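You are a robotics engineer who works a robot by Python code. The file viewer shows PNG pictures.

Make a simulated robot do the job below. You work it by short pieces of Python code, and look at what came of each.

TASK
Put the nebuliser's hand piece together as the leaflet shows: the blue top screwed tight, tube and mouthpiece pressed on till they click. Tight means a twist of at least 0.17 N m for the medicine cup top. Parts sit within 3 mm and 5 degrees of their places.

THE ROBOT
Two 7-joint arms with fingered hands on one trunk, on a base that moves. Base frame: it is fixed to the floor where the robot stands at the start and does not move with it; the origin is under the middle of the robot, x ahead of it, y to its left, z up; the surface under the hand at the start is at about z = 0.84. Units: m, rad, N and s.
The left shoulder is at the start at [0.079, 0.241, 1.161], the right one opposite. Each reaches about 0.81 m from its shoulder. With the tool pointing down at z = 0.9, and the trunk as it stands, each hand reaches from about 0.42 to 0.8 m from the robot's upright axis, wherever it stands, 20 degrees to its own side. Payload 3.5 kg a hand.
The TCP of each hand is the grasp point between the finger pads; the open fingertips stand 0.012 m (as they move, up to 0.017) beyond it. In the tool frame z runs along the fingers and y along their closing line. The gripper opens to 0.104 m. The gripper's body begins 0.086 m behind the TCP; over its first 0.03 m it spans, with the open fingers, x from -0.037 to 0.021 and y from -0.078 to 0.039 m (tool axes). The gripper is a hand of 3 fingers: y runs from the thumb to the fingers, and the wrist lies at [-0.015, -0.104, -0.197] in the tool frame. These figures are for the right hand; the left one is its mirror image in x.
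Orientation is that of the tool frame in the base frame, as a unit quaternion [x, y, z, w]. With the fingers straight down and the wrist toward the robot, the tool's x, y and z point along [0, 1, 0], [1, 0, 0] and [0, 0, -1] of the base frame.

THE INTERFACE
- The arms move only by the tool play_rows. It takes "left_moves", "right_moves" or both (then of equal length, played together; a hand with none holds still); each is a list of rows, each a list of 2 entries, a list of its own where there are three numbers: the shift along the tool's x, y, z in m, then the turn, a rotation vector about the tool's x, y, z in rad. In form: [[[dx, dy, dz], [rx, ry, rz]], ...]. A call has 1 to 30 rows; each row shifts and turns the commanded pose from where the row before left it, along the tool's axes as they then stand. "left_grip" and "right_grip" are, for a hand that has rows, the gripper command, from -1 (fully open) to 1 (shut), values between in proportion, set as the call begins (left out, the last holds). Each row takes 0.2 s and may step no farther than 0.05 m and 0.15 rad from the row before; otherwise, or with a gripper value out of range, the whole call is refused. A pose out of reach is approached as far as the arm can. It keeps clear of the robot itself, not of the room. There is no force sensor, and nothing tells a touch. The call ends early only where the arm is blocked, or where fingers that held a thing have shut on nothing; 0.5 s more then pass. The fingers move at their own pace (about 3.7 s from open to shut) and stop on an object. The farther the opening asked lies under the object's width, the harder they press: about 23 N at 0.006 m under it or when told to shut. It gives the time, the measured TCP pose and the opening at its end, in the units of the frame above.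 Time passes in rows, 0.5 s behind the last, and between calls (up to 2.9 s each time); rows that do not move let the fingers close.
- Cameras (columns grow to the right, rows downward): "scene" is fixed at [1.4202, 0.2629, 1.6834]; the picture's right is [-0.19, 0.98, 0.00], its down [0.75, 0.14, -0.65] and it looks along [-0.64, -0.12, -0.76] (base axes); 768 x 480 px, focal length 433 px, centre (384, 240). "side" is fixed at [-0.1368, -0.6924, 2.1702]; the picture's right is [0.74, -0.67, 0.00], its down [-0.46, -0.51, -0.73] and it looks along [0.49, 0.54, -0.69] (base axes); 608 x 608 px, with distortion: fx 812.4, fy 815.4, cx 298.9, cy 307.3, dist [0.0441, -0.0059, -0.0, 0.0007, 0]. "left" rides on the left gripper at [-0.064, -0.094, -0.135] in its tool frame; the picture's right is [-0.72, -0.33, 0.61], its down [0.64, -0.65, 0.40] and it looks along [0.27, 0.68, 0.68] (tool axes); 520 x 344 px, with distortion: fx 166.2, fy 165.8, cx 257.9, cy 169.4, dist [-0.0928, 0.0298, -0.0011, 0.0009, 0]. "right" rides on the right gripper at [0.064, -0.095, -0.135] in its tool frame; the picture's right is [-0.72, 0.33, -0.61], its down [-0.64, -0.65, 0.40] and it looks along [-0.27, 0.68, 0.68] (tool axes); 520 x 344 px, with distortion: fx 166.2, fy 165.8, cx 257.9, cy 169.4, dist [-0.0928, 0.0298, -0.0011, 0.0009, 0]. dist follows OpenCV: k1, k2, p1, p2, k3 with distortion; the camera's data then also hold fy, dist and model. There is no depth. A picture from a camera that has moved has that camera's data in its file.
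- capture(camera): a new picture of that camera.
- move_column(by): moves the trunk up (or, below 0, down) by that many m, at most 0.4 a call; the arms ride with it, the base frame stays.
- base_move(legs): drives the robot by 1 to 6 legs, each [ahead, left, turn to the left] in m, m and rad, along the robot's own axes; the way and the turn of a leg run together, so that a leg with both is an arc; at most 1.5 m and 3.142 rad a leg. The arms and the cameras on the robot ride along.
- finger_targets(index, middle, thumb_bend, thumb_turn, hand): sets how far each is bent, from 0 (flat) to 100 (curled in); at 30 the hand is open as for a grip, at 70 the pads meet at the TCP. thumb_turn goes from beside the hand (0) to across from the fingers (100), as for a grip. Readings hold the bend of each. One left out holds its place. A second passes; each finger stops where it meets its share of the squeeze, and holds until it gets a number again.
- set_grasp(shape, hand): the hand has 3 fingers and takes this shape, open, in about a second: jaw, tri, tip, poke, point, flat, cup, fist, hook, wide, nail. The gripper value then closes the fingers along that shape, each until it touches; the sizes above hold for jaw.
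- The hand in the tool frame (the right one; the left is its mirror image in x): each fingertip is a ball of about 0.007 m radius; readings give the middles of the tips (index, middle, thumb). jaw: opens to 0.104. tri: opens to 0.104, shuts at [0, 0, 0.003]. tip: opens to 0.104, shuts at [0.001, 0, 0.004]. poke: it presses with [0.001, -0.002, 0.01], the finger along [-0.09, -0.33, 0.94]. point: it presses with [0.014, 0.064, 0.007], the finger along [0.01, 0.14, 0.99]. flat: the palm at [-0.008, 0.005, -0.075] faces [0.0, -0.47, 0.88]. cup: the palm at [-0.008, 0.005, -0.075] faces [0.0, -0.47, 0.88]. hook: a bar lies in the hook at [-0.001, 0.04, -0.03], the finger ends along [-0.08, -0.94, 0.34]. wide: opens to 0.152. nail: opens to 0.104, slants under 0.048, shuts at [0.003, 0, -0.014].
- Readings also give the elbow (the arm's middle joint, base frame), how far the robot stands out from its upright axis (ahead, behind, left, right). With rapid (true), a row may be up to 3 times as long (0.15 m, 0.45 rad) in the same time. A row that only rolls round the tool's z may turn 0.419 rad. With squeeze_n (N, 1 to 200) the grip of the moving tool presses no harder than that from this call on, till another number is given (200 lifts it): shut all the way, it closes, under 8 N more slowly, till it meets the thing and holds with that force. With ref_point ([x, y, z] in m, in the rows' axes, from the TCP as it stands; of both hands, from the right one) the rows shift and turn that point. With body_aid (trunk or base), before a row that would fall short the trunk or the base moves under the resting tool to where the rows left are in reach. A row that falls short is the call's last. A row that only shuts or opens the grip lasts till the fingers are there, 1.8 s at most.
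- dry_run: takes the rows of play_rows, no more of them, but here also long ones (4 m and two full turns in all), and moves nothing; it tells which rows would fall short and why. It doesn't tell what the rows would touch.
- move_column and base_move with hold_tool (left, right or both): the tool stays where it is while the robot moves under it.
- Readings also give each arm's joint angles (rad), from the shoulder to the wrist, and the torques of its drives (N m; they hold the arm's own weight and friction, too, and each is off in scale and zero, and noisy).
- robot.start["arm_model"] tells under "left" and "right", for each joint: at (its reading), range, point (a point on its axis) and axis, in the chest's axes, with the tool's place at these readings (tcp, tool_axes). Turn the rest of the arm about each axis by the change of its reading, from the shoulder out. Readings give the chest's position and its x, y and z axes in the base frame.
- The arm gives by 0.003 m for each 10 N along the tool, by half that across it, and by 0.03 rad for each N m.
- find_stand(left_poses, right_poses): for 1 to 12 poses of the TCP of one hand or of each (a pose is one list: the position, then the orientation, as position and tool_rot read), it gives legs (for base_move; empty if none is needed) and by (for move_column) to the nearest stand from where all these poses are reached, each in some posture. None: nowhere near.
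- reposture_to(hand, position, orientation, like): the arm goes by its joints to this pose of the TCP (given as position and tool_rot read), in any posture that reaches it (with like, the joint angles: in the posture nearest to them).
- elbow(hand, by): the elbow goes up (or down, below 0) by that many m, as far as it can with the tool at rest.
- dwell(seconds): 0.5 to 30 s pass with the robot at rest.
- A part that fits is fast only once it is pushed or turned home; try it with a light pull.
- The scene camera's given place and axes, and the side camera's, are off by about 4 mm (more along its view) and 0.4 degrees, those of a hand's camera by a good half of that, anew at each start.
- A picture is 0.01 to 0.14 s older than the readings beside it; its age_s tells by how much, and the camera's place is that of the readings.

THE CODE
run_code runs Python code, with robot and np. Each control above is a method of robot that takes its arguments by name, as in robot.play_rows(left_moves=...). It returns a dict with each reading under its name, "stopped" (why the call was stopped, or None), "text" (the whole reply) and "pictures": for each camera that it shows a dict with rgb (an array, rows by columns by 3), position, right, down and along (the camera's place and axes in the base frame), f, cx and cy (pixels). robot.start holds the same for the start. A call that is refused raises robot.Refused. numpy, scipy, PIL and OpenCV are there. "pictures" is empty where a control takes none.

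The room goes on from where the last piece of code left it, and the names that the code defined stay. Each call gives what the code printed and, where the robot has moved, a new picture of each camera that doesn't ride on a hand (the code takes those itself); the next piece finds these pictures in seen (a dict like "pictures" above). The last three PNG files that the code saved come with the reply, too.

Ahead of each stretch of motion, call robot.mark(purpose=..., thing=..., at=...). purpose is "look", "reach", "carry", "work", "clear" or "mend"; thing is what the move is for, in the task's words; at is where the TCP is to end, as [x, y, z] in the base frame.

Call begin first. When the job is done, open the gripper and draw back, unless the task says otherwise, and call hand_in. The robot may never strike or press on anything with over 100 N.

Request:
begin()

```text
The code runs in /workdir/runs/start0.
time: 0.0
left_position: [0.423, 0.2893, 1.148]
left_tool_rot: [0.707, 0.707, -0.001, 0.0]
left_grip_width: 0.1036
left_shape: jaw
left_bend: [30.0, 30.0, 30.0, 97.0]
left_fingertips: [[-0.0062, 0.0577, 0.0031], [0.0112, 0.0593, 0.0032], [0.0, -0.0596, 0.0029]]
left_joint angles: [1.527, 1.028, -0.532, 2.224, 1.388, -2.011, 0.935]
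left_joint torques: [8.75, 1.96, 3.94, -1.39, -0.44, 0.32, 0.08]
left_elbow: [0.2487, 0.4929, 1.1509]
right_position: [0.4716, -0.0362, 1.1608]
right_tool_rot: [0.706, 0.708, -0.001, -0.001]
right_grip_width: 0.1036
right_shape: jaw
right_bend: [30.0, 30.0, 30.0, 97.0]
right_fingertips: [[0.0053, 0.0587, 0.0031], [-0.0108, 0.0587, 0.0047], [0.0004, -0.059, 0.0025]]
right_joint angles: [1.965, 0.297, -1.143, 1.838, -1.899, 1.944, -1.751]
right_joint torques: [10.72, 0.34, 4.53, -1.61, -0.39, -0.03, -0.07]
right_elbow: [0.3637, -0.3023, 1.2413]
trunk travel left (down, up): [-0.258, 0.496]
robot x, y, heading: [-0.0011, 0.0023, -0.003]
stands out: [0.548, 0.24, 0.568, 0.367]
chest position: [0.0598, 0.0001, 1.1641]
chest axes: [[0.9866, 0.0, -0.1634], [0.0, 1.0, 0.0], [0.1634, 0.0, 0.9866]]
at 0 s; pictures: scene, side
```

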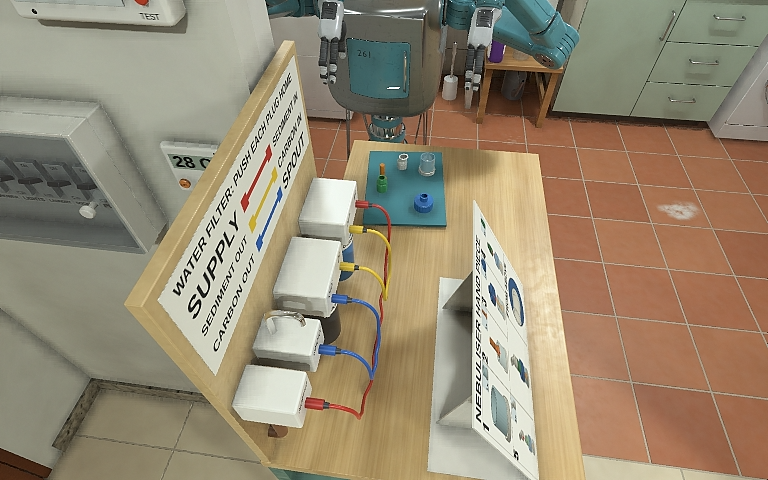

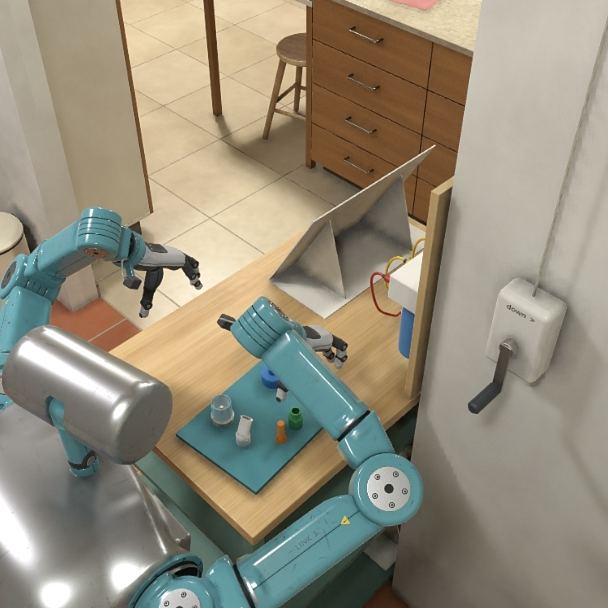

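```python
from PIL import Image
import cv2, os
print(os.getcwd())
print(robot.start.keys())
P={}
for c in ['scene','side','left','right']:
    r=robot.capture(camera=c)
    P[c]=r['pictures'][c]
    print(c,{k:(v if k!='rgb' else v.shape) for k,v in P[c].items()})
def save(img,name,box=None,s=1):
    if box is not None:
        x0,y0,x1,y1=box; img=img[y0:y1,x0:x1]
    im=Image.fromarray(np.ascontiguousarray(img))
    if s!=1: im=im.resize((int(im.width*s),int(im.height*s)),Image.LANCZOS)
    im.save(name)
save(P['left']['rgb'],'left.png',s=2)
save(P['right']['rgb'],'right.png',s=2)
save(P['scene']['rgb'],'sc.png',(440,190,560,480),s=4)
print(robot.start['arm_model'])
```

```text
/workdir/runs/start0
dict_keys(['stopped', 'text', 'time', 'left_position', 'left_tool_rot', 'left_grip_width', 'left_shape', 'left_bend', 'left_fingertips', 'left_joint angles', 'left_joint torques', 'left_elbow', 'right_position', 'right_tool_rot', 'right_grip_width', 'right_shape', 'right_bend', 'right_fingertips', 'right_joint angles', 'right_joint torques', 'right_elbow', 'trunk travel left (down, up)', 'robot x, y, heading', 'stands out', 'chest position', 'chest axes', 'pictures', 'arm_model'])
scene {'position': array([1.4202, 0.2629, 1.6834]), 'right': array([-0.1871,  0.9823,  0.    ]), 'down': array([ 0.7494,  0.1427, -0.6466]), 'along': array([-0.6352, -0.121 , -0.7628]), 'f': 432.9, 'cx': 384.0, 'cy': 240.0, 'age_s': 0.05, 'rgb': (480, 768, 3)}
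side {'position': array([-0.1368, -0.6924,  2.1702]), 'right': array([ 0.743 , -0.6693,  0.    ]), 'down': array([-0.461 , -0.5117, -0.7251]), 'along': array([ 0.4853,  0.5387, -0.6887]), 'f': 812.4, 'cx': 298.9, 'cy': 307.3, 'fy': 815.4, 'dist': array([ 0.0441, -0.0059, -0.    ,  0.0007,  0.    ]), 'model': 'radial', 'age_s': 0.085, 'rgb': (608, 608, 3)}
left {'position': array([0.3294, 0.2245, 1.2823]), 'right': array([-0.3265, -0.7194, -0.6132]), 'down': array([-0.652 ,  0.641 , -0.4049]), 'along': array([ 0.6843,  0.2676, -0.6783]), 'f': 166.2, 'cx': 257.9, 'cy': 169.4, 'fy': 165.8, 'dist': array([-0.0928,  0.0298, -0.0011,  0.0009,  0.    ]), 'model': 'radial', 'age_s': 0.023, 'rgb': (344, 520, 3)}
right {'position': array([0.3788, 0.0298, 1.2937]), 'right': array([ 0.3276, -0.7193,  0.6125]), 'down': array([-0.6516, -0.6415, -0.4048]), 'along': array([ 0.6841, -0.2665, -0.6788]), 'f': 166.2, 'cx': 257.9, 'cy': 169.4, 'fy': 165.8, 'dist': array([-0.0928,  0.0298, -0.0011,  0.0009,  0.    ]), 'model': 'radial', 'age_s': 0.03, 'rgb': (344, 520, 3)}
{'left': {'at': [1.52629, 1.02817, -0.53302, 2.22425, 1.38754, -2.0101, 0.93619], 'range': [[-1.15192, 2.96706], [-0.40143, 2.56563], [-2.56563, 2.56563], [0.03491, 2.51327], [-2.86234, 2.86234], [-2.00713, 2.00713], [-3.00197, 3.00197]], 'point': [[0.02, 0.1735, 0.0], [0.02, 0.2405, 0.0], [0.0667, 0.318, -0.0021], [0.1892, 0.4913, 0.0172], [0.2147, 0.4413, 0.0921], [0.2264, 0.3033, 0.2212], [0.2663, 0.3033, 0.1833]], 'axis': [[0.0, -1.0, 0.0], [0.0445, 0.0, 0.999], [-0.5159, -0.8564, 0.023], [0.7143, -0.4448, -0.5404], [-0.0619, 0.7289, -0.6818], [-0.5553, -0.5928, -0.5833], [-0.7243, 0.0, 0.6895]], 'slides': [False, False, False, False, False, False, False], 'tcp': [0.3617, 0.2882, 0.0437], 'tool_axes': [[0.0001, 1.0, 0.0001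], [0.9865, -0.0001, 0.1635], [0.1635, 0.0001, -0.9865]]}, 'right': {'at': [1.96524, 0.2974, -1.14249, 1.83748, -1.89927, 1.94377, -1.75039], 'range': [[-1.15192, 2.96706], [-0.40143, 2.56563], [-2.56563, 2.56563], [0.03491, 2.51327], [-2.86234, 2.86234], [-2.00713, 2.00713], [-3.00197, 3.00197]], 'point': [[0.02, -0.1735, 0.0], [0.02, -0.2405, 0.0], [0.0999, -0.267, 0.0332], [0.2887, -0.3039, 0.1248], [0.3005, -0.2238, 0.1718], [0.2723, -0.0504, 0.2422], [0.3121, -0.0503, 0.2042]], 'axis': [[0.0, -1.0, 0.0], [0.3843, 0.0, -0.9232], [0.8827, -0.293, 0.3674], [-0.4619, -0.3971, 0.7931], [-0.1492, 0.9162, 0.3718], [-0.6785, 0.1787, -0.7125], [0.7242, 0.0001, -0.6896]], 'slides': [False, False, False, False, False, False, False], 'tcp': [0.4075, -0.0352, 0.0646], 'tool_axes': [[0.0, 1.0, 0.0001], [0.9866, 0.0, 0.1634], [0.1634, 0.0001, -0.9866]]}}
at 0 s; pictures: left.png, right.png, sc.png
```

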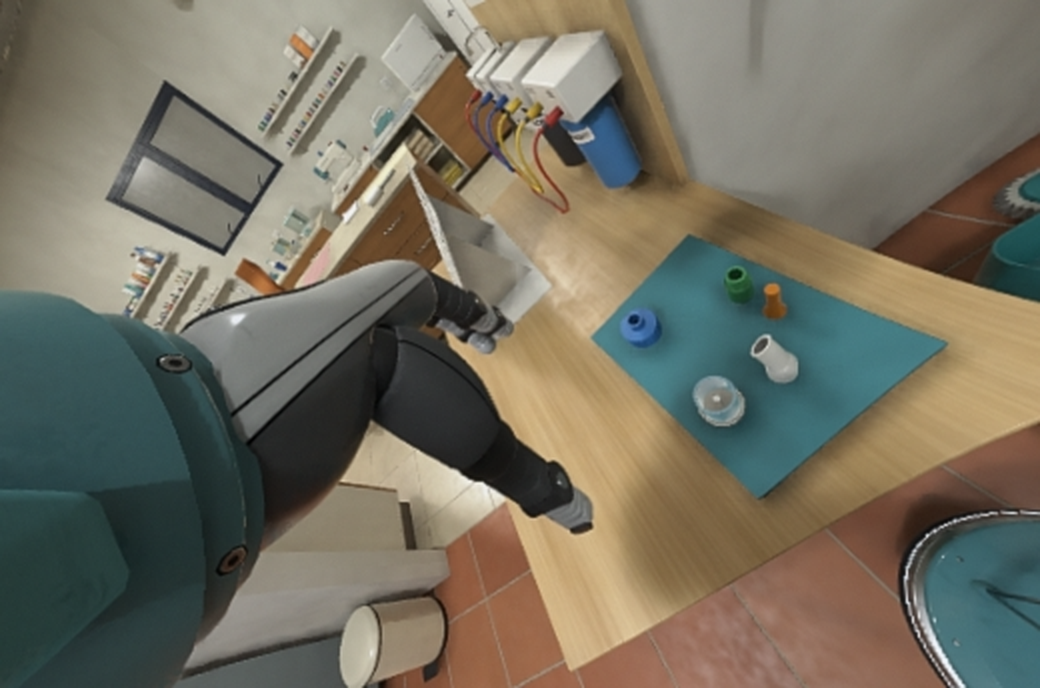

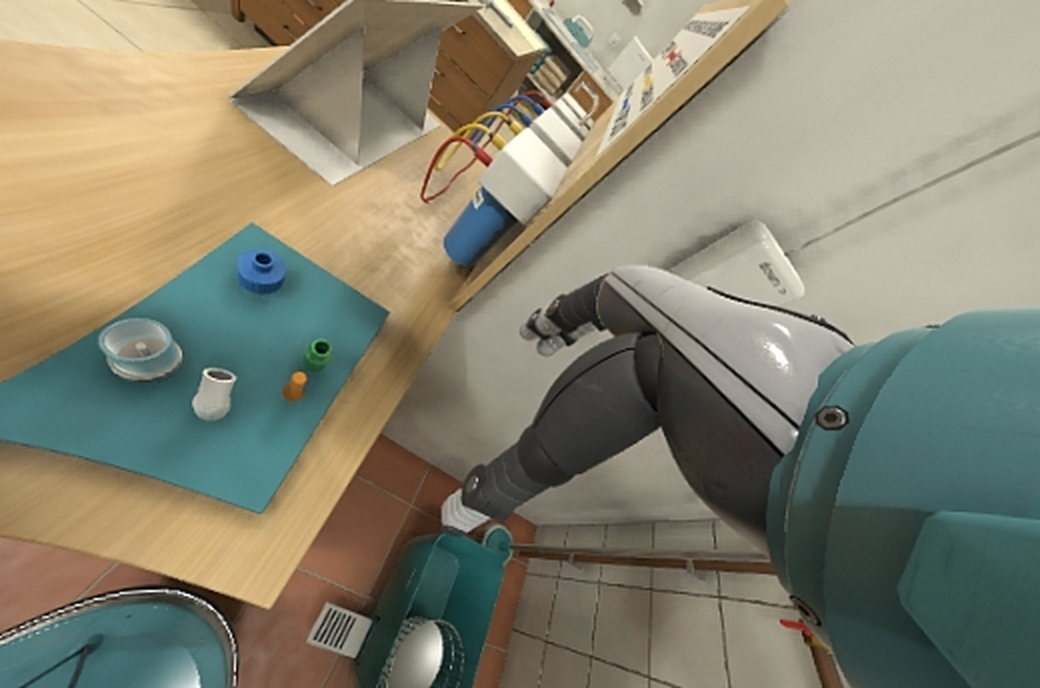

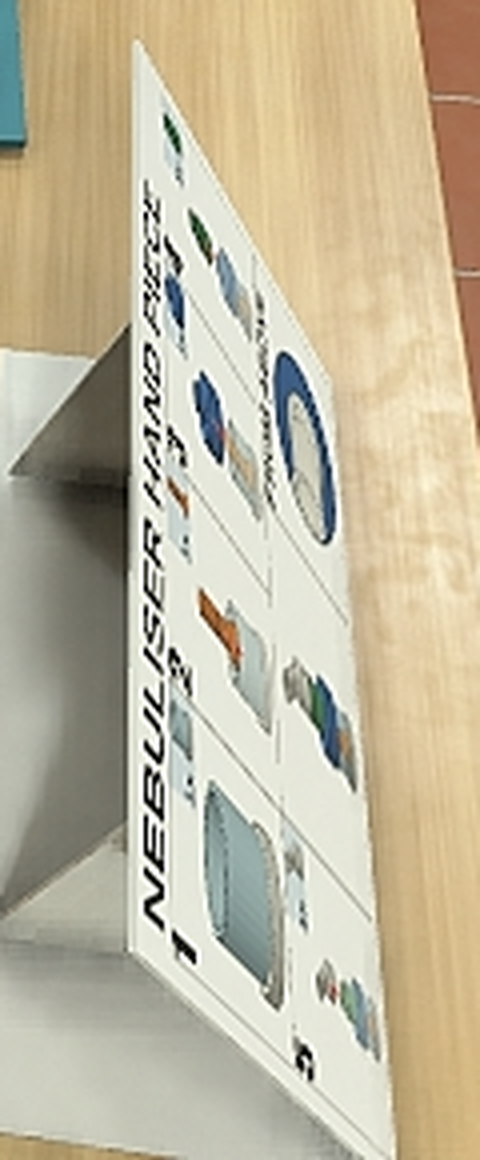

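```python
ims=[robot.capture(camera='scene')['pictures']['scene']['rgb'].astype(np.float32) for i in range(8)]
print(np.std(np.array(ims),axis=0).mean())
sc=np.mean(ims,axis=0)
src=np.float32([[473,428],[474,200],[524,288],[539,483]])
W,H=1400,900
M=cv2.getPerspectiveTransform(src,np.float32([[0,0],[W,0],[W,H],[0,H]])+50)
out=cv2.warpPerspective(sc,M,(W+100,H+100),flags=cv2.INTER_CUBIC)
save(np.clip(out,0,255).astype(np.uint8),'leaf.png')
save(sc.astype(np.uint8),'sc.png',(360,140,456,236),s=10)
sd=np.mean([robot.capture(camera='side')['pictures']['side']['rgb'].astype(np.float32) for i in range(8)],axis=0)
save(sd.astype(np.uint8),'sd.png',(195,350,325,465),s=8)
```

```text
0.6993297
at 0 s; pictures: leaf.png, sc.png, sd.png
```

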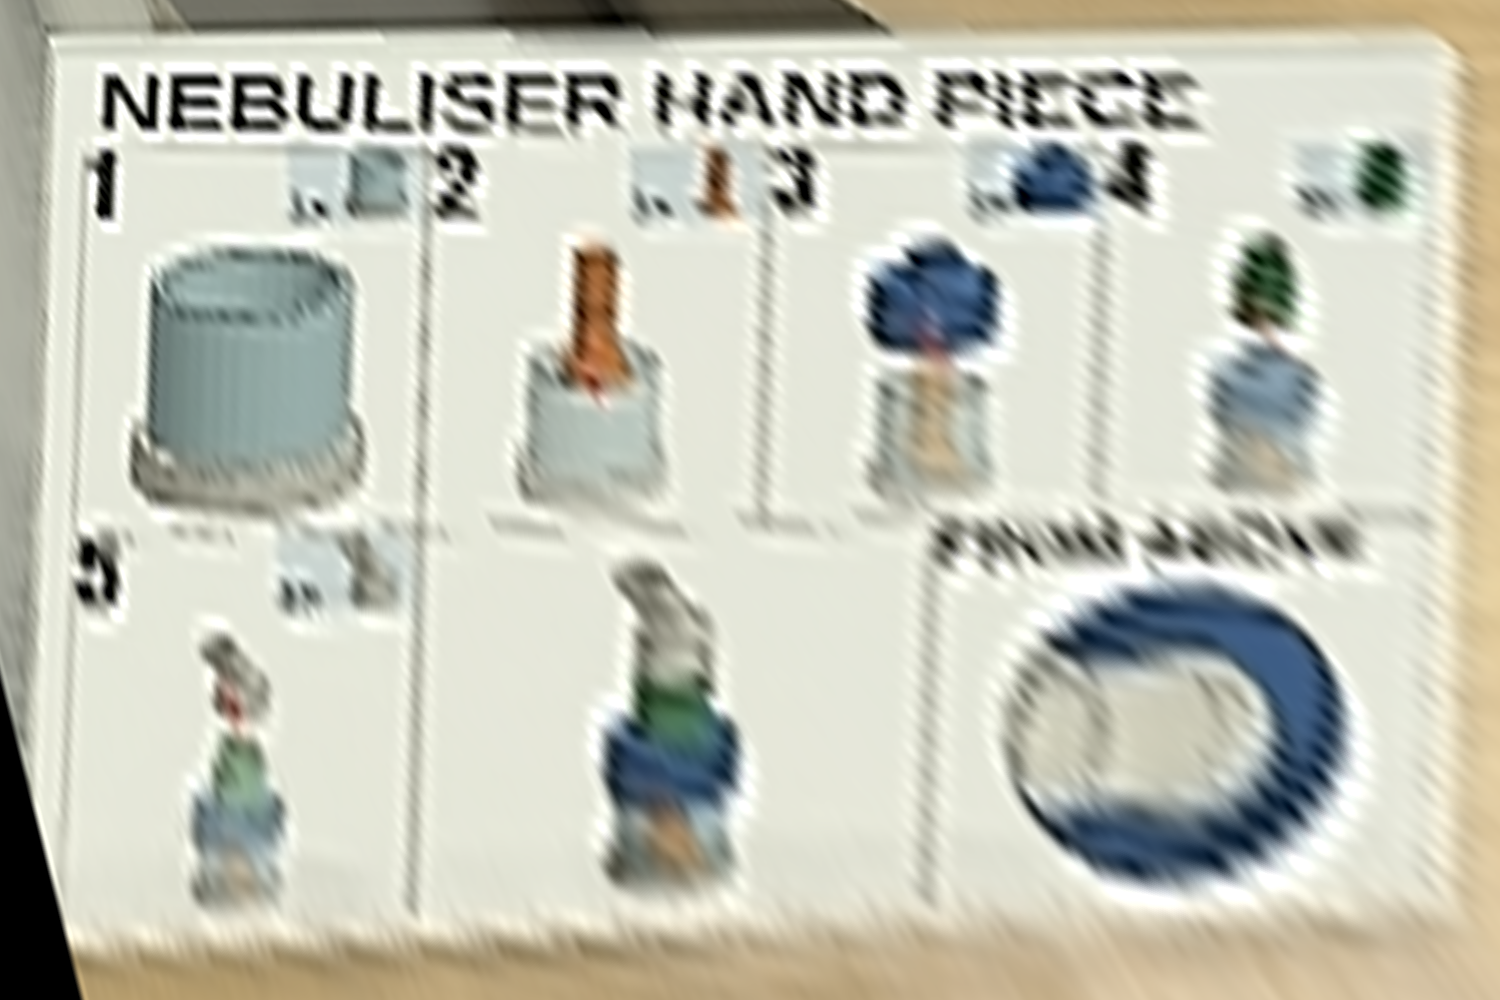

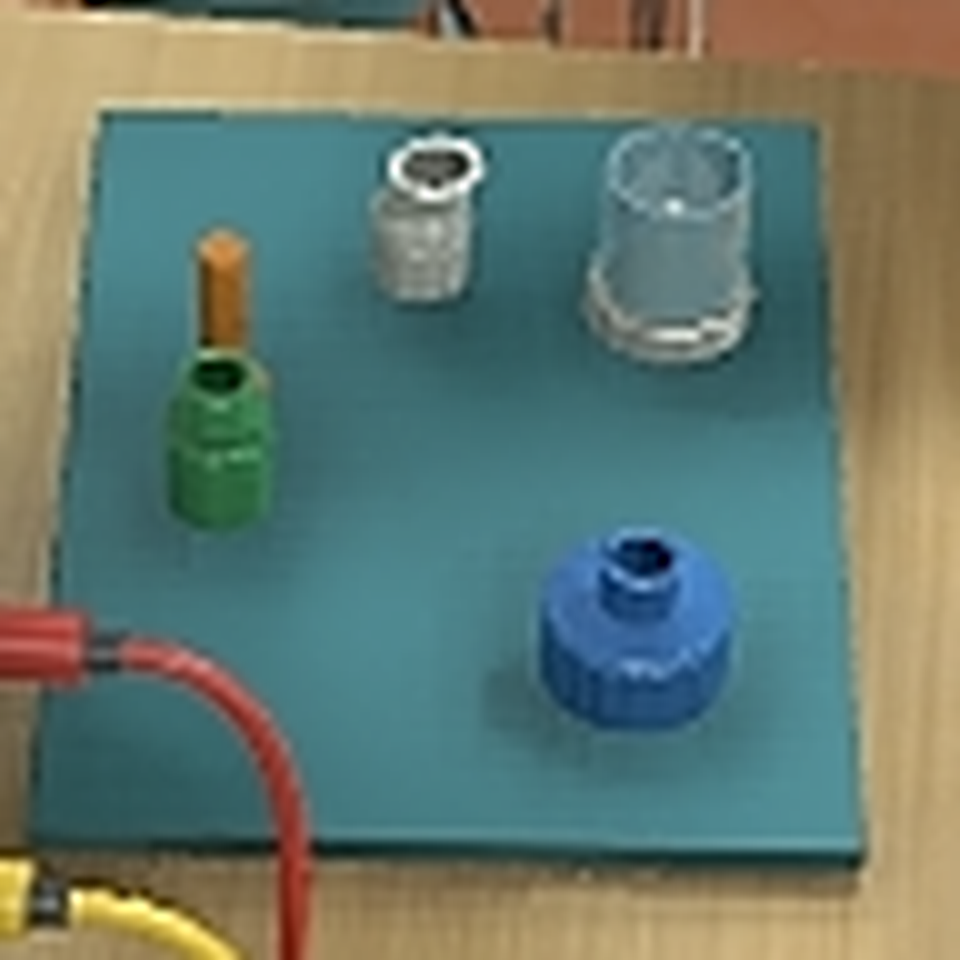

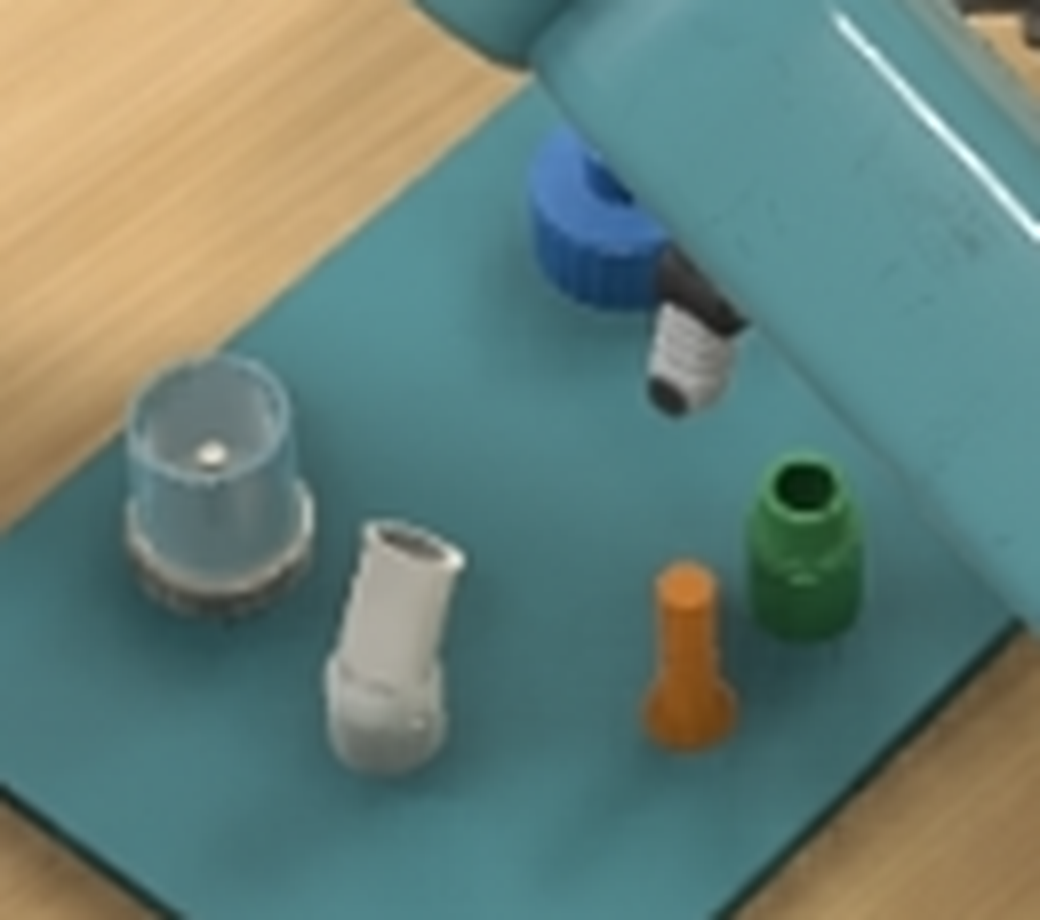

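```python
from scipy.spatial.transform import Rotation as Rot
def cap(c,n=6):
    ps=[robot.capture(camera=c)['pictures'][c] for i in range(n)]
    p=dict(ps[0]); p['rgb']=np.clip(np.mean([q['rgb'].astype(np.float32) for q in ps],axis=0)+.5,0,255).astype(np.uint8)
    return p
def KD(p):
    K=np.array([[p['f'],0,p['cx']],[0,p.get('fy',p['f']),p['cy']],[0,0,1.]])
    return K,np.array(p.get('dist',np.zeros(5)),float)
def Rc(p):
    R=np.array([p['right'],p['down'],p['along']],float)
    u,s,vt=np.linalg.svd(R); return u@vt
def proj(p,X):
    X=np.atleast_2d(np.array(X,float)); K,D=KD(p)
    Xc=(X-p['position'])@Rc(p).T
    uv,_=cv2.projectPoints(Xc,np.zeros(3),np.zeros(3),K,D)
    return uv.reshape(-1,2)
def ray(p,uv):
    K,D=KD(p)
    n=cv2.undistortPointsIter(np.array(uv,float).reshape(-1,1,2),K,D,None,None,(3,100,1e-9)).reshape(-1,2)
    d=np.c_[n,np.ones(len(n))]@Rc(p)
    return d/np.linalg.norm(d,axis=1,keepdims=True)
def onz(p,uv,z):
    d=ray(p,uv); t=(z-p['position'][2])/d[:,2]
    return p['position']+d*t[:,None]
def tri(obs):
    A=np.zeros((3,3));b=np.zeros(3)
    for p,uv in obs:
        d=ray(p,uv)[0];M=np.eye(3)-np.outer(d,d);A+=M;b+=M@p['position']
    X=np.linalg.solve(A,b)
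    return X,[np.round(proj(p,X)[0]-uv,1) for p,uv in obs]
P0={c:cap(c) for c in ['scene','side','left','right']}
save(P0['left']['rgb'],'left.png',(300,120,410,225),s=9)
save(P0['right']['rgb'],'right.png',(40,115,175,220),s=8)
np.set_printoptions(precision=4,suppress=True,linewidth=160)
# tray corners
print(tri([(P0['scene'],(370.0,151.3)),(P0['left'],(473.5,171.5)),(P0['right'],(131.5,256.5)),(P0['side'],(256,491))]))
print(tri([(P0['scene'],(442,152.3)),(P0['left'],(380,248)),(P0['side'],(176.5,434))]))
print(tri([(P0['scene'],(446.3,224.8)),(P0['left'],(296,168.5)),(P0['right'],(126.5,111.5))]))
# orange top
print(tri([(P0['scene'],(382.3,164.8)),(P0['left'],(386,144.5)),(P0['right'],(149.5,189.5)),(P0['side'],(195+687/8,350+585/8))]))
```

```text
(array([0.3925, 0.0201, 0.8524]), [array([-1.2,  0.7]), array([ 0.9, -1.4]), array([-2.4,  0.1]), array([-1.1, -0.6])])
(array([0.3598, 0.2343, 0.8538]), [array([-1.7,  1. ]), array([0.5, 0.8]), array([-1.7, -2. ])])
(array([0.6513, 0.2762, 0.854 ]), [array([-1.6,  0.5]), array([-0.1, -0.1]), array([-1.8, -0.9])])
(array([0.5077, 0.0806, 0.9034]), [array([-1.3,  0.9]), array([ 1. , -0.8]), array([-1.2, -0.7]), array([-1.5, -0.7])])
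at 0 s; pictures: left.png, right.png
```

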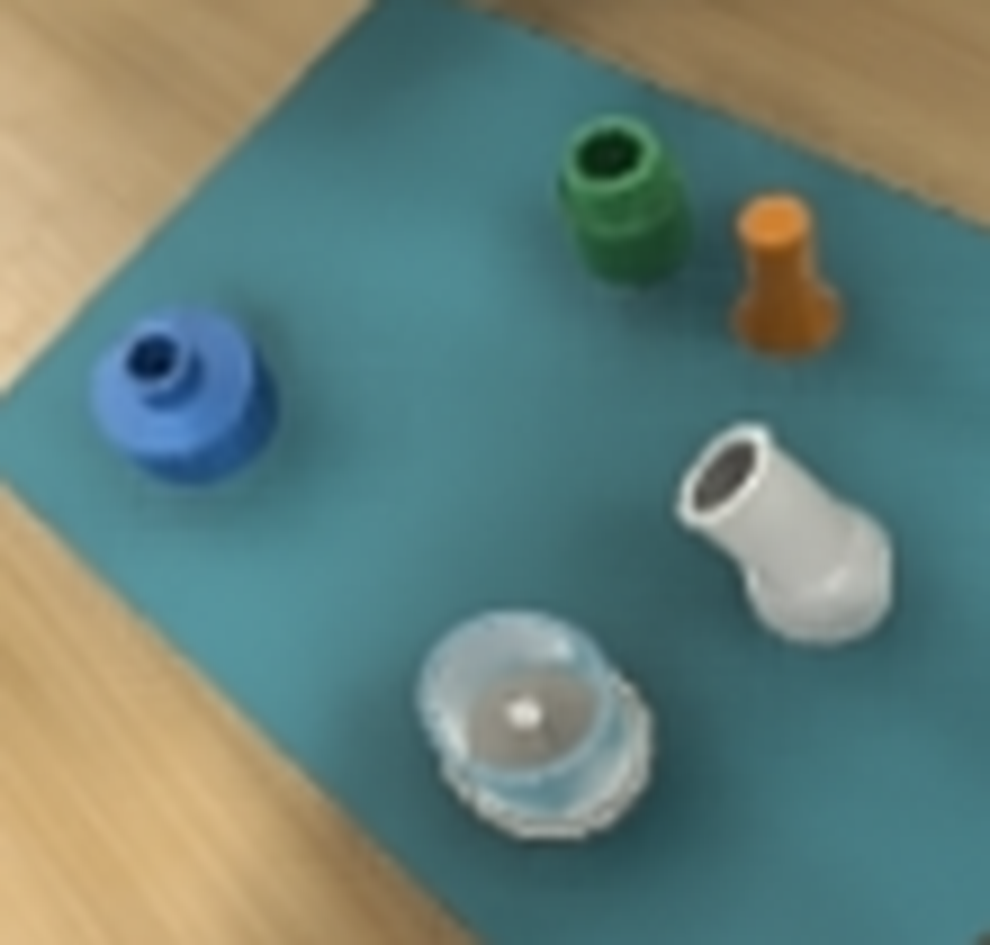

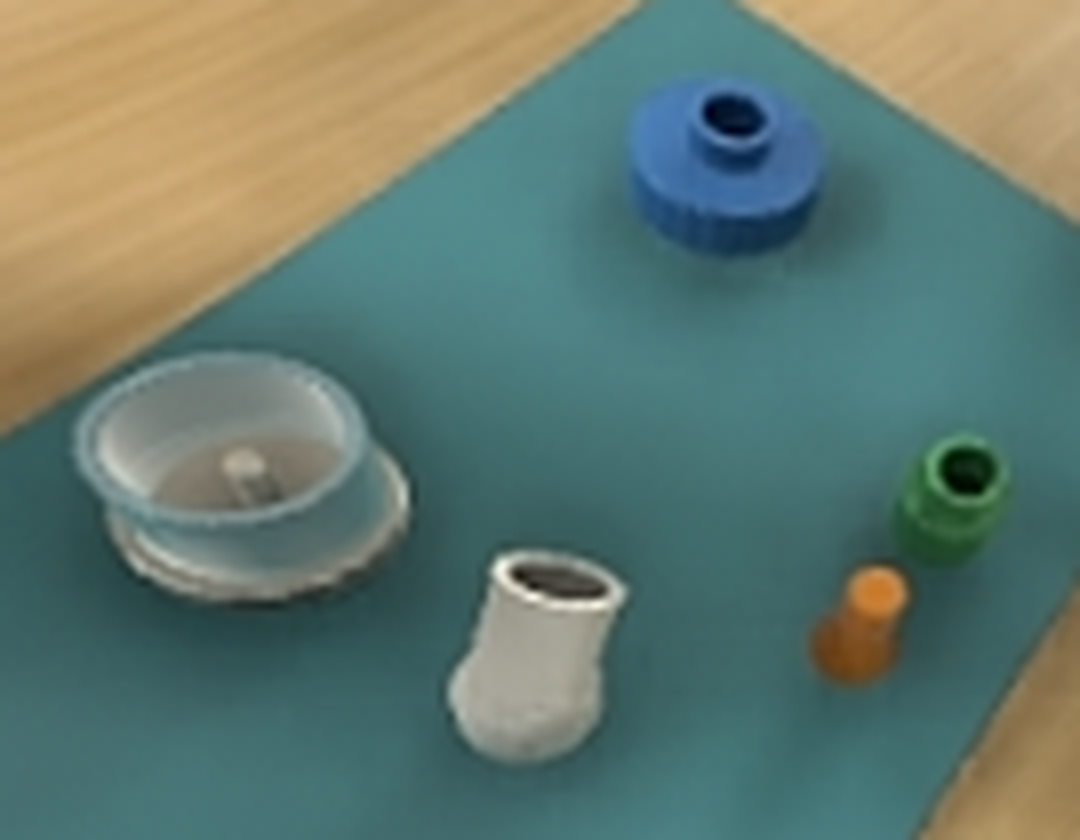

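```python
from scipy.optimize import least_squares
def cr(o,s,uv): return (o[0]+uv[0]/s,o[1]+uv[1]/s)
for c in P0: P0[c]['name']=c
OBS=[]
def add(p,o,s,d):
    for k,uv in d.items(): OBS.append((p,k,np.array(cr(o,s,uv))))
add(P0['scene'],(360,140),10,dict(orange=(222,248),green=(218,376),blue=(643,556),rim=(680,170),noz=(674,207),mouth=(436,167)))
add(P0['side'],(195,350),8,dict(orange=(687,585),green=(804,485),rim=(209,418),noz=(211,454),mouth=(414,545)))
add(P0['left'],(300,120),9,dict(orange=(774,221),green=(609,154),blue=(151,357),rim=(516,697),noz=(524,712),mouth=(724,476)))
add(P0['right'],(40,115),8,dict(orange=(877,591),green=(968,469),blue=(733,115),rim=(224,438),noz=(243,463),mouth=(558,580)))
CAL={c:np.zeros(6) for c in P0}
def fix(p,cal=None):
    v=(cal or CAL)[p['name']]
    R=Rc(p); q=dict(p)
    q['position']=np.array(p['position'])+R.T@v[:3]
    R2=Rot.from_rotvec(v[3:]).as_matrix()@R
    q['right'],q['down'],q['along']=R2
    return q
def ba(OBS):
    names=sorted(set(k for _,k,_ in OBS)); cams=list(CAL)
    X0=[tri([(p,uv) for p,k,uv in OBS if k==n])[0] for n in names]
    def res(v):
        cal={c:v[6*i:6*i+6] for i,c in enumerate(cams)}
        X=dict(zip(names,v[24:].reshape(-1,3)))
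        r=[(proj(fix(p,cal),X[k])[0]-uv)/0.25 for p,k,uv in OBS]
        for c in cams:
            s=np.array([.003,.003,.005,.005,.005,.005]) if c in('scene','side') else np.array([.002,.002,.003,.004,.004,.004])
            r.append(cal[c]/s)
        return np.concatenate(r)
    s=least_squares(res,np.r_[np.zeros(24),np.ravel(X0)],x_scale=0.001)
    return {c:s.x[6*i:6*i+6] for i,c in enumerate(cams)},dict(zip(names,s.x[24:].reshape(-1,3))),s
cal,X,s=ba(OBS)
for k in cal: print(k,cal[k])
for k in X: print(k,X[k])
print(s.fun[:2*len(OBS)]*.25)
CAL=cal
print(np.sqrt(np.diag(np.linalg.inv(s.jac.T@s.jac)))[24:])
for i in range(5):
    r=robot.capture(camera='left'); print({k:r[k] for k in r if k not in('pictures','text')} if i==0 else (r.get('right_joint torques'),r.get('right_position')))
```

```text
scene [-0.0007  0.0007 -0.0003  0.0029  0.002  -0.0014]
side [-0.0004 -0.0002  0.     -0.0008  0.0012 -0.0007]
left [ 0.0009 -0.0005  0.0003  0.0008 -0.0008  0.0027]
right [-0.0006 -0.0007 -0.002  -0.0004  0.0023 -0.0024]
blue [0.5989 0.2108 0.8931]
green [0.5542 0.0887 0.8964]
mouth [0.4658 0.1345 0.9043]
noz [0.4534 0.2011 0.8895]
orange [0.5087 0.0813 0.902 ]
rim [0.4531 0.2015 0.9033]
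[-0.0053  0.0165 -0.1084 -0.0566  0.0173  0.0048 -0.0573 -0.0606  0.044   0.1309  0.0989 -0.0186 -0.0649  0.0178  0.0303  0.0225 -0.2217  0.035   0.2013
 -0.0451  0.0508 -0.0326 -0.0495 -0.0556 -0.0971  0.0286  0.052   0.0113 -0.0738  0.0288  0.2149 -0.0346 -0.0123  0.0112  0.0164  0.0395 -0.0603  0.0205
  0.0146 -0.0385  0.1342 -0.0144 -0.1555 -0.1021  0.0217  0.0802]
[0.0022 0.0018 0.0027 0.0021 0.0018 0.0028 0.002  0.0017 0.0029 0.002  0.0018 0.003  0.002  0.0017 0.0028 0.002  0.0018 0.003 ]
{'stopped': None, 'taken': ''}
(None, None)
(None, None)
(None, None)
(None, None)
at 0 s; pictures: none, as the robot has not moved
```

```python
def circ(c,r,z,n=90):
    a=np.linspace(0,2*np.pi,n,endpoint=False); return np.c_[c[0]+r*np.cos(a),c[1]+r*np.sin(a),np.full(n,z)]
def view(p,C,half=0.04,N=480,pts=(),up=(0,0,1),raw=False,gain=1.0):
    # virtual pinhole view at point C, upright
    q=p if raw else fix(p); C=np.array(C,float); d=C-q['position']; L=np.linalg.norm(d); d/=L
    r=np.cross(d,up); r/=np.linalg.norm(r); dn=np.cross(d,r)
    g=(np.arange(N)+.5-N/2)/(N/2)*half
    G=C+g[None,:,None]*r+g[:,None,None]*dn
    uv=proj(q,G.reshape(-1,3)).reshape(N,N,2).astype(np.float32)-0.5
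    im=cv2.remap(q['rgb'],uv[...,0],uv[...,1],cv2.INTER_CUBIC)
    if gain!=1: im=(255*(im/255.)**(1/gain)).astype(np.uint8)
    for S in pts:
        S=np.atleast_2d(S)-q['position']; k=L/(S@d)
        for u,v in zip((S@r)*k/half*N/2+N/2,(S@dn)*k/half*N/2+N/2):
            cv2.circle(im,(int(u),int(v)),1 if len(S)>3 else 3,(255,0,0),-1)
    return im
def unview(p,C,uv,half=0.04,N=480,up=(0,0,1)):
    q=fix(p); C=np.array(C,float); d=C-q['position']; d/=np.linalg.norm(d)
    r=np.cross(d,up); r/=np.linalg.norm(r); dn=np.cross(d,r)
    return proj(q,C+(uv[0]%N-N/2)/(N/2)*half*r+(uv[1]%N-N/2)/(N/2)*half*dn)[0]
Z0=0.852
MOD=dict(rim=[(.0215,.9033),(.019,.9033),(.0245,Z0),(.0245,Z0+.008),(.003,.8895)],
 orange=[(.007,.902),(.0115,Z0),(.007,Z0+.018)],
 blue=[(.0095,.8931),(.0095,.878),(.0255,.878),(.0255,Z0)],
 green=[(.0095,.8964),(.0095,.882),(.014,.882),(.014,Z0)])
def sheet(keys,PP,N=400,half=.04):
    rows=[]
    for k in keys:
        C=np.r_[X[k][:2],.877]
        rows.append(np.hstack([view(p,C,half,N,[circ(C,r,z,40) for r,z in MOD[k]]) for p in PP]))
    return np.vstack(rows)
save(sheet(['rim','orange'],P0.values()),'a.png')
save(sheet(['blue','green'],P0.values()),'b.png')
```

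```text
at 0 s; pictures: a.png, b.png
```

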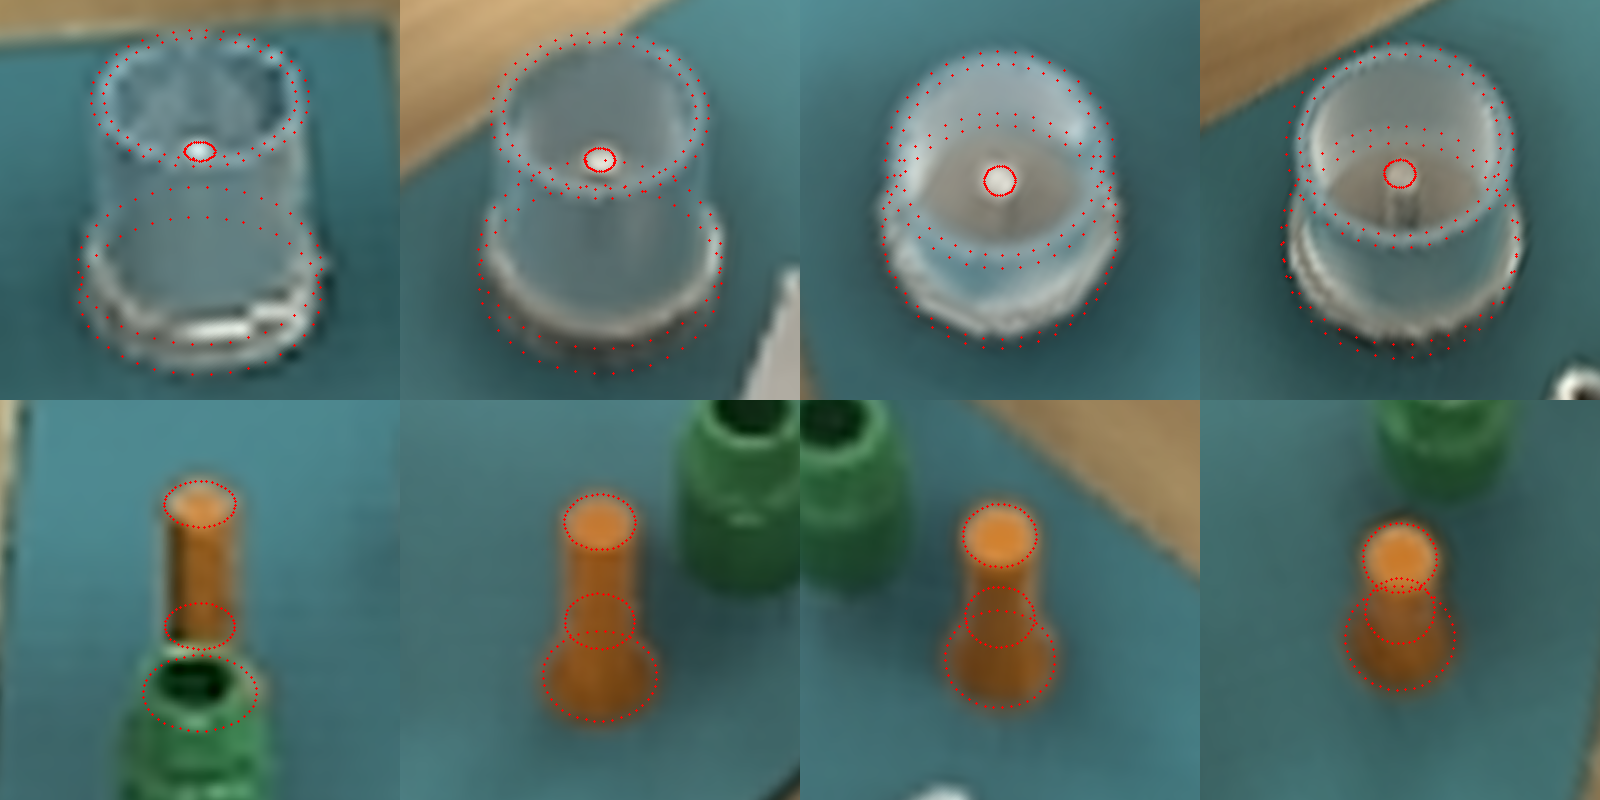

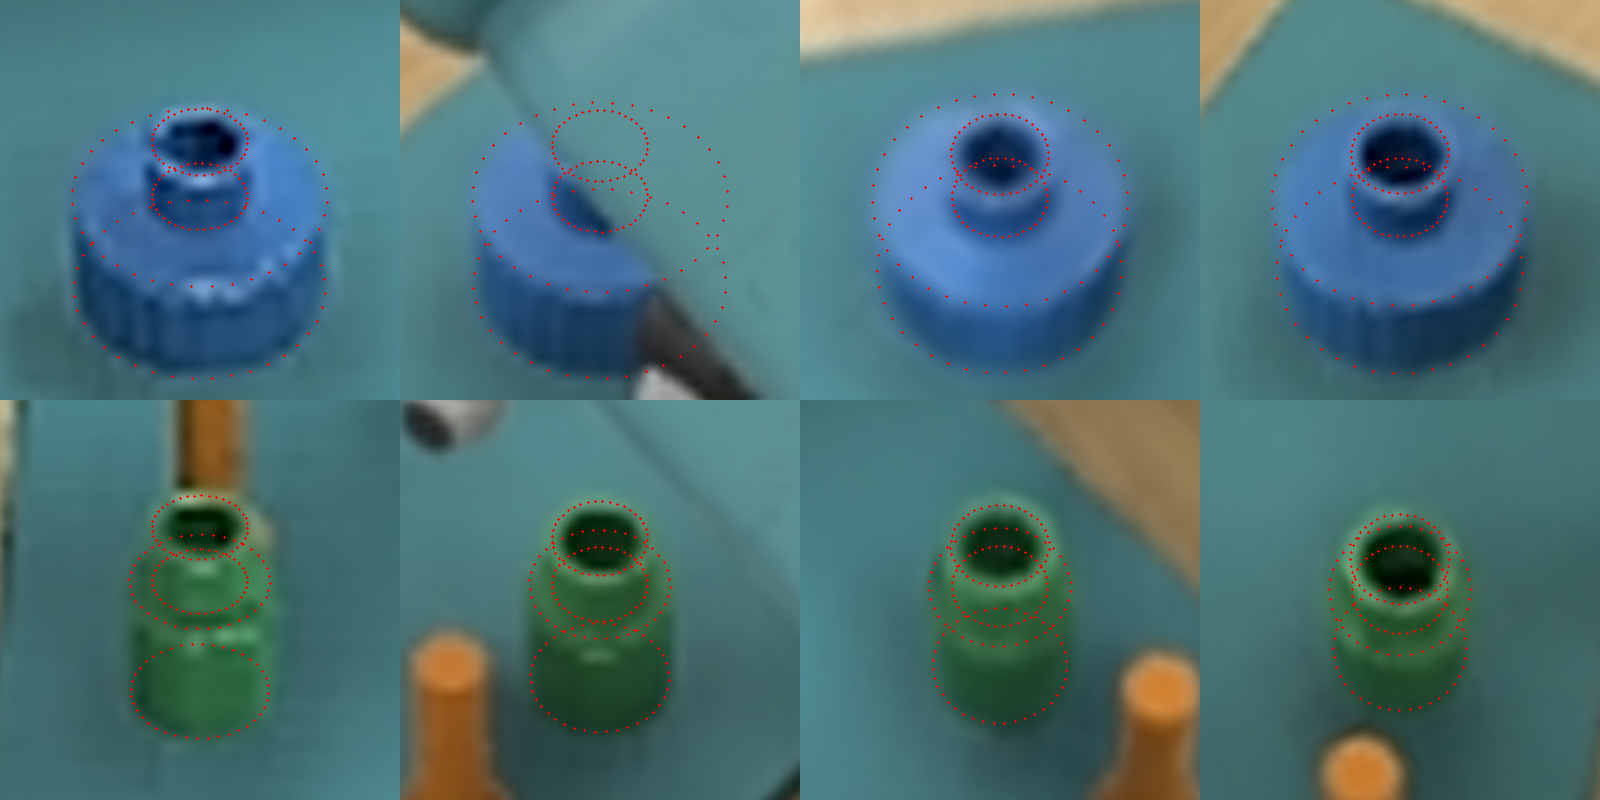

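```python
AM=robot.start['arm_model']; ST=dict(robot.start)
def fk(h,q,st=None):
    st=st or ST; m=AM[h]; R=np.eye(3); t=np.zeros(3); pts=[]
    for i in range(7):
        p=np.array(m['point'][i]); a=np.array(m['axis'][i]); a/=np.linalg.norm(a)
        pts.append(R@p+t)
        Ri=Rot.from_rotvec(a*(q[i]-m['at'][i])).as_matrix()
        t=R@(p-Ri@p)+t; R=R@Ri
    C=np.array(st['chest axes']).T; c=np.array(st['chest position'])
    return c+C@(R@np.array(m['tcp'])+t),C@R@np.array(m['tool_axes']).T,np.array(pts)@C.T+c
def ik(h,p,R,q0,st=None):
    lo,hi=np.array(AM[h]['range']).T
    def f(q):
        a,b,_=fk(h,q,st); return np.r_[(a-p)*100,Rot.from_matrix(b@R.T).as_rotvec()*20,(q-q0)*0.1]
    s=least_squares(f,np.clip(q0,lo+.011,hi-.011),bounds=(lo+.01,hi-.01))
    return s.x,np.linalg.norm(s.fun[:6])
RD=np.array([[0,1,0],[1,0,0],[0,0,-1.]]).T
def Rdown(yaw): return Rot.from_euler('z',yaw,degrees=True).as_matrix()@RD
def Rside(az,th):
    u=np.array([np.cos(np.radians(az)),np.sin(np.radians(az)),0]); th=np.radians(th); k=np.array([0,0,1.])
    z=np.cos(th)*u-np.sin(th)*k; x=-np.sin(th)*u-np.cos(th)*k
    return np.array([x,np.cross(z,x),z]).T
cup=np.array([0.4532,0.2013,0.91])
for dy in (0,):
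  q=np.array(AM['right']['at'])
  for yaw in range(-30,200,15):
    q,e=ik('right',cup-[0,dy,0],Rdown(yaw),q); print(yaw,np.round(q,2),round(e,3),fk('right',q)[2][3])
for k in ['orange','green','blue','mouth']:
  q=np.array(AM['right']['at'])
  for yaw in range(0,151,30):
    q,e=ik('right',np.r_[X[k][:2],.88],Rdown(yaw),q); print(k,yaw,np.round(q,2),round(e,3),fk('right',q)[2][3])
for az in (-50,-70,-90,-110):
  for th in (15,25):
    q,e=ik('left',np.r_[cup[:2],.876],Rside(az,th),np.array(AM['left']['at'])); print(az,th,np.round(q,2),round(e,3),fk('left',q)[2][3],fk('left',q)[2][5])
```

```text
-30 [ 1.55 -0.39 -1.57  1.25 -2.32  1.78 -1.07] 3.976 [ 0.3428 -0.0987  1.1118]
-15 [ 1.54 -0.39 -1.57  1.26 -2.39  1.71 -1.29] 2.176 [ 0.3422 -0.0987  1.1086]
0 [ 1.54 -0.39 -1.57  1.26 -2.41  1.62 -1.52] 0.342 [ 0.3422 -0.0987  1.1085]
15 [ 1.55 -0.31 -1.58  1.35 -2.39  1.47 -1.71] 0.0 [ 0.353  -0.1202  1.1102]
30 [ 1.56 -0.23 -1.58  1.41 -2.34  1.31 -1.94] 0.0 [ 0.3622 -0.1438  1.1105]
45 [ 1.56 -0.17 -1.57  1.43 -2.24  1.15 -2.23] 0.0 [ 0.3678 -0.1622  1.1099]
60 [ 1.55 -0.13 -1.54  1.39 -2.08  1.02 -2.59] 0.001 [ 0.37   -0.1731  1.1072]
75 [ 1.6  -0.12 -1.58  1.3  -1.79  0.9  -2.99] 0.002 [ 0.3724 -0.1746  1.1198]
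90 [ 1.87 -0.13 -1.93  1.42 -1.57  0.55 -2.99] 3.531 [ 0.3735 -0.1737  1.1915]
105 [ 2.05 -0.18 -2.15  1.53 -1.57  0.25 -2.99] 6.957 [ 0.3625 -0.162   1.2355]
120 [ 2.06 -0.39 -2.48  0.99 -2.85 -0.83 -1.71] 2.705 [ 0.3445 -0.1089  1.2264]
135 [ 2.04 -0.39 -2.49  0.93 -2.85 -0.97 -1.92] 4.361 [ 0.3461 -0.1091  1.22  ]
150 [ 2.04 -0.39 -2.5   0.92 -2.85 -1.08 -2.13] 6.277 [ 0.3463 -0.1094  1.2199]
165 [ 2.06 -0.39 -2.52  0.93 -2.85 -1.16 -2.34] 8.335 [ 0.3454 -0.1098  1.2247]
180 [ 2.09 -0.39 -2.55  0.97 -2.85 -1.21 -2.57] 10.461 [ 0.3434 -0.1104  1.2334]
195 [ 2.15 -0.39 -2.56  1.04 -2.85 -1.21 -2.79] 12.623 [ 0.3391 -0.1106  1.2479]
orange 0 [ 1.52 -0.   -1.61  1.55 -2.43  1.53 -1.55] 0.001 [ 0.3739 -0.2115  1.0951]
orange 30 [ 1.55  0.15 -1.63  1.64 -2.33  1.16 -2.03] 0.001 [ 0.3764 -0.2583  1.1027]
orange 60 [ 1.53  0.22 -1.58  1.54 -1.98  0.9  -2.79] 0.001 [ 0.3736 -0.2787  1.0987]
orange 90 [ 2.03  0.07 -2.28  1.62 -1.57  0.2  -2.99] 4.991 [ 0.374  -0.2396  1.2322]
orange 120 [ 2.   -0.16 -2.56  1.05 -2.85 -0.9  -1.93] 2.833 [ 0.3705 -0.1763  1.2161]
orange 150 [ 1.96 -0.19 -2.56  0.94 -2.85 -1.15 -2.29] 7.045 [ 0.3703 -0.167   1.2041]
green 0 [ 1.53 -0.06 -1.59  1.33 -2.41  1.42 -1.68] 0.001 [ 0.3727 -0.1946  1.0994]
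green 30 [ 1.54  0.09 -1.59  1.41 -2.27  1.08 -2.19] 0.001 [ 0.3767 -0.2389  1.102 ]
green 60 [ 1.57  0.13 -1.61  1.28 -1.8   0.83 -2.99] 0.004 [ 0.378  -0.2512  1.1097]
green 90 [ 2.01  0.02 -2.31  1.5  -1.57  0.16 -2.99] 6.672 [ 0.3752 -0.226   1.2256]
green 120 [ 1.89 -0.18 -2.56  0.78 -2.85 -1.02 -1.93] 4.326 [ 0.3734 -0.1697  1.1817]
green 150 [ 1.86 -0.21 -2.56  0.69 -2.85 -1.24 -2.3 ] 8.637 [ 0.3723 -0.1633  1.1727]
blue 0 [ 1.51 -0.39 -1.57  0.77 -2.42  1.14 -1.81] 3.726 [ 0.3407 -0.0987  1.1016]
blue 30 [ 1.53 -0.39 -1.57  0.65 -2.15  0.88 -2.45] 1.582 [ 0.3418 -0.0987  1.1067]
blue 60 [ 1.66 -0.33 -1.87  0.71 -1.57  0.63 -2.99] 3.151 [ 0.3539 -0.1155  1.1308]
blue 90 [ 1.84 -0.25 -2.18  1.06 -1.57  0.27 -2.99] 9.344 [ 0.366  -0.1426  1.1739]
blue 120 [ 1.77 -0.39 -2.56  0.49 -2.85 -0.91 -1.84] 8.624 [ 0.353  -0.1106  1.1474]
blue 150 [ 1.8  -0.39 -2.56  0.5  -2.85 -1.08 -2.24] 12.538 [ 0.3532 -0.1106  1.1535]
mouth 0 [ 1.52 -0.17 -1.65  1.5  -2.42  1.6  -1.45] 0.001 [ 0.3647 -0.1597  1.0977]
mouth 30 [ 1.56 -0.01 -1.67  1.62 -2.36  1.24 -1.89] 0.0 [ 0.3759 -0.2091  1.1061]
mouth 60 [ 1.56  0.08 -1.65  1.57 -2.08  0.91 -2.56] 0.001 [ 0.3777 -0.2374  1.1072]
mouth 90 [ 1.94 -0.   -2.11  1.57 -1.57  0.37 -2.99] 3.479 [ 0.3779 -0.2148  1.2072]
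mouth 120 [ 2.04 -0.32 -2.56  1.04 -2.85 -0.86 -1.8 ] 1.198 [ 0.3552 -0.1303  1.2215]
mouth 150 [ 2.02 -0.34 -2.56  0.98 -2.85 -1.08 -2.19] 5.135 [ 0.3539 -0.1244  1.2164]
-50 15 [-0.28 -0.05  0.19  2.25  0.78 -0.59  0.67] 0.002 [-0.0243  0.2305  0.8763] [0.2482 0.2831 0.9125]
-50 25 [-0.24 -0.01  0.15  2.34  0.46 -0.77  0.89] 0.002 [-0.0139  0.2426  0.8726] [0.2542 0.276  0.9457]
-70 15 [ 0.17  1.21 -0.76  2.09  1.81  0.3   0.51] 0.003 [0.1014 0.5158 1.0359] [0.2886 0.3483 0.9125]
-70 25 [-0.13  0.26  0.22  2.19  1.02 -0.88  0.61] 0.002 [0.0213 0.3238 0.8753] [0.2917 0.3395 0.9457]
-90 15 [ 0.97  1.27 -1.54  1.84  0.63  0.43  1.81] 0.004 [0.1633 0.5206 1.0809] [0.3487 0.3957 0.9124]
-90 25 [ 1.19  1.32 -1.72  1.95  0.68  0.24  1.72] 0.006 [0.1648 0.5258 1.1041] [0.3487 0.3864 0.9456]
-110 15 [ 0.31  0.42  0.14  1.53  1.73 -1.44  0.03] 0.001 [0.1472 0.3675 0.8941] [0.4216 0.4197 0.9125]
-110 25 [ 0.3   0.5   0.09  1.65  1.65 -1.38  0.07] 0.001 [0.1428 0.3867 0.903 ] [0.4184 0.411  0.9457]
at 0 s; pictures: none, as the robot has not moved
```

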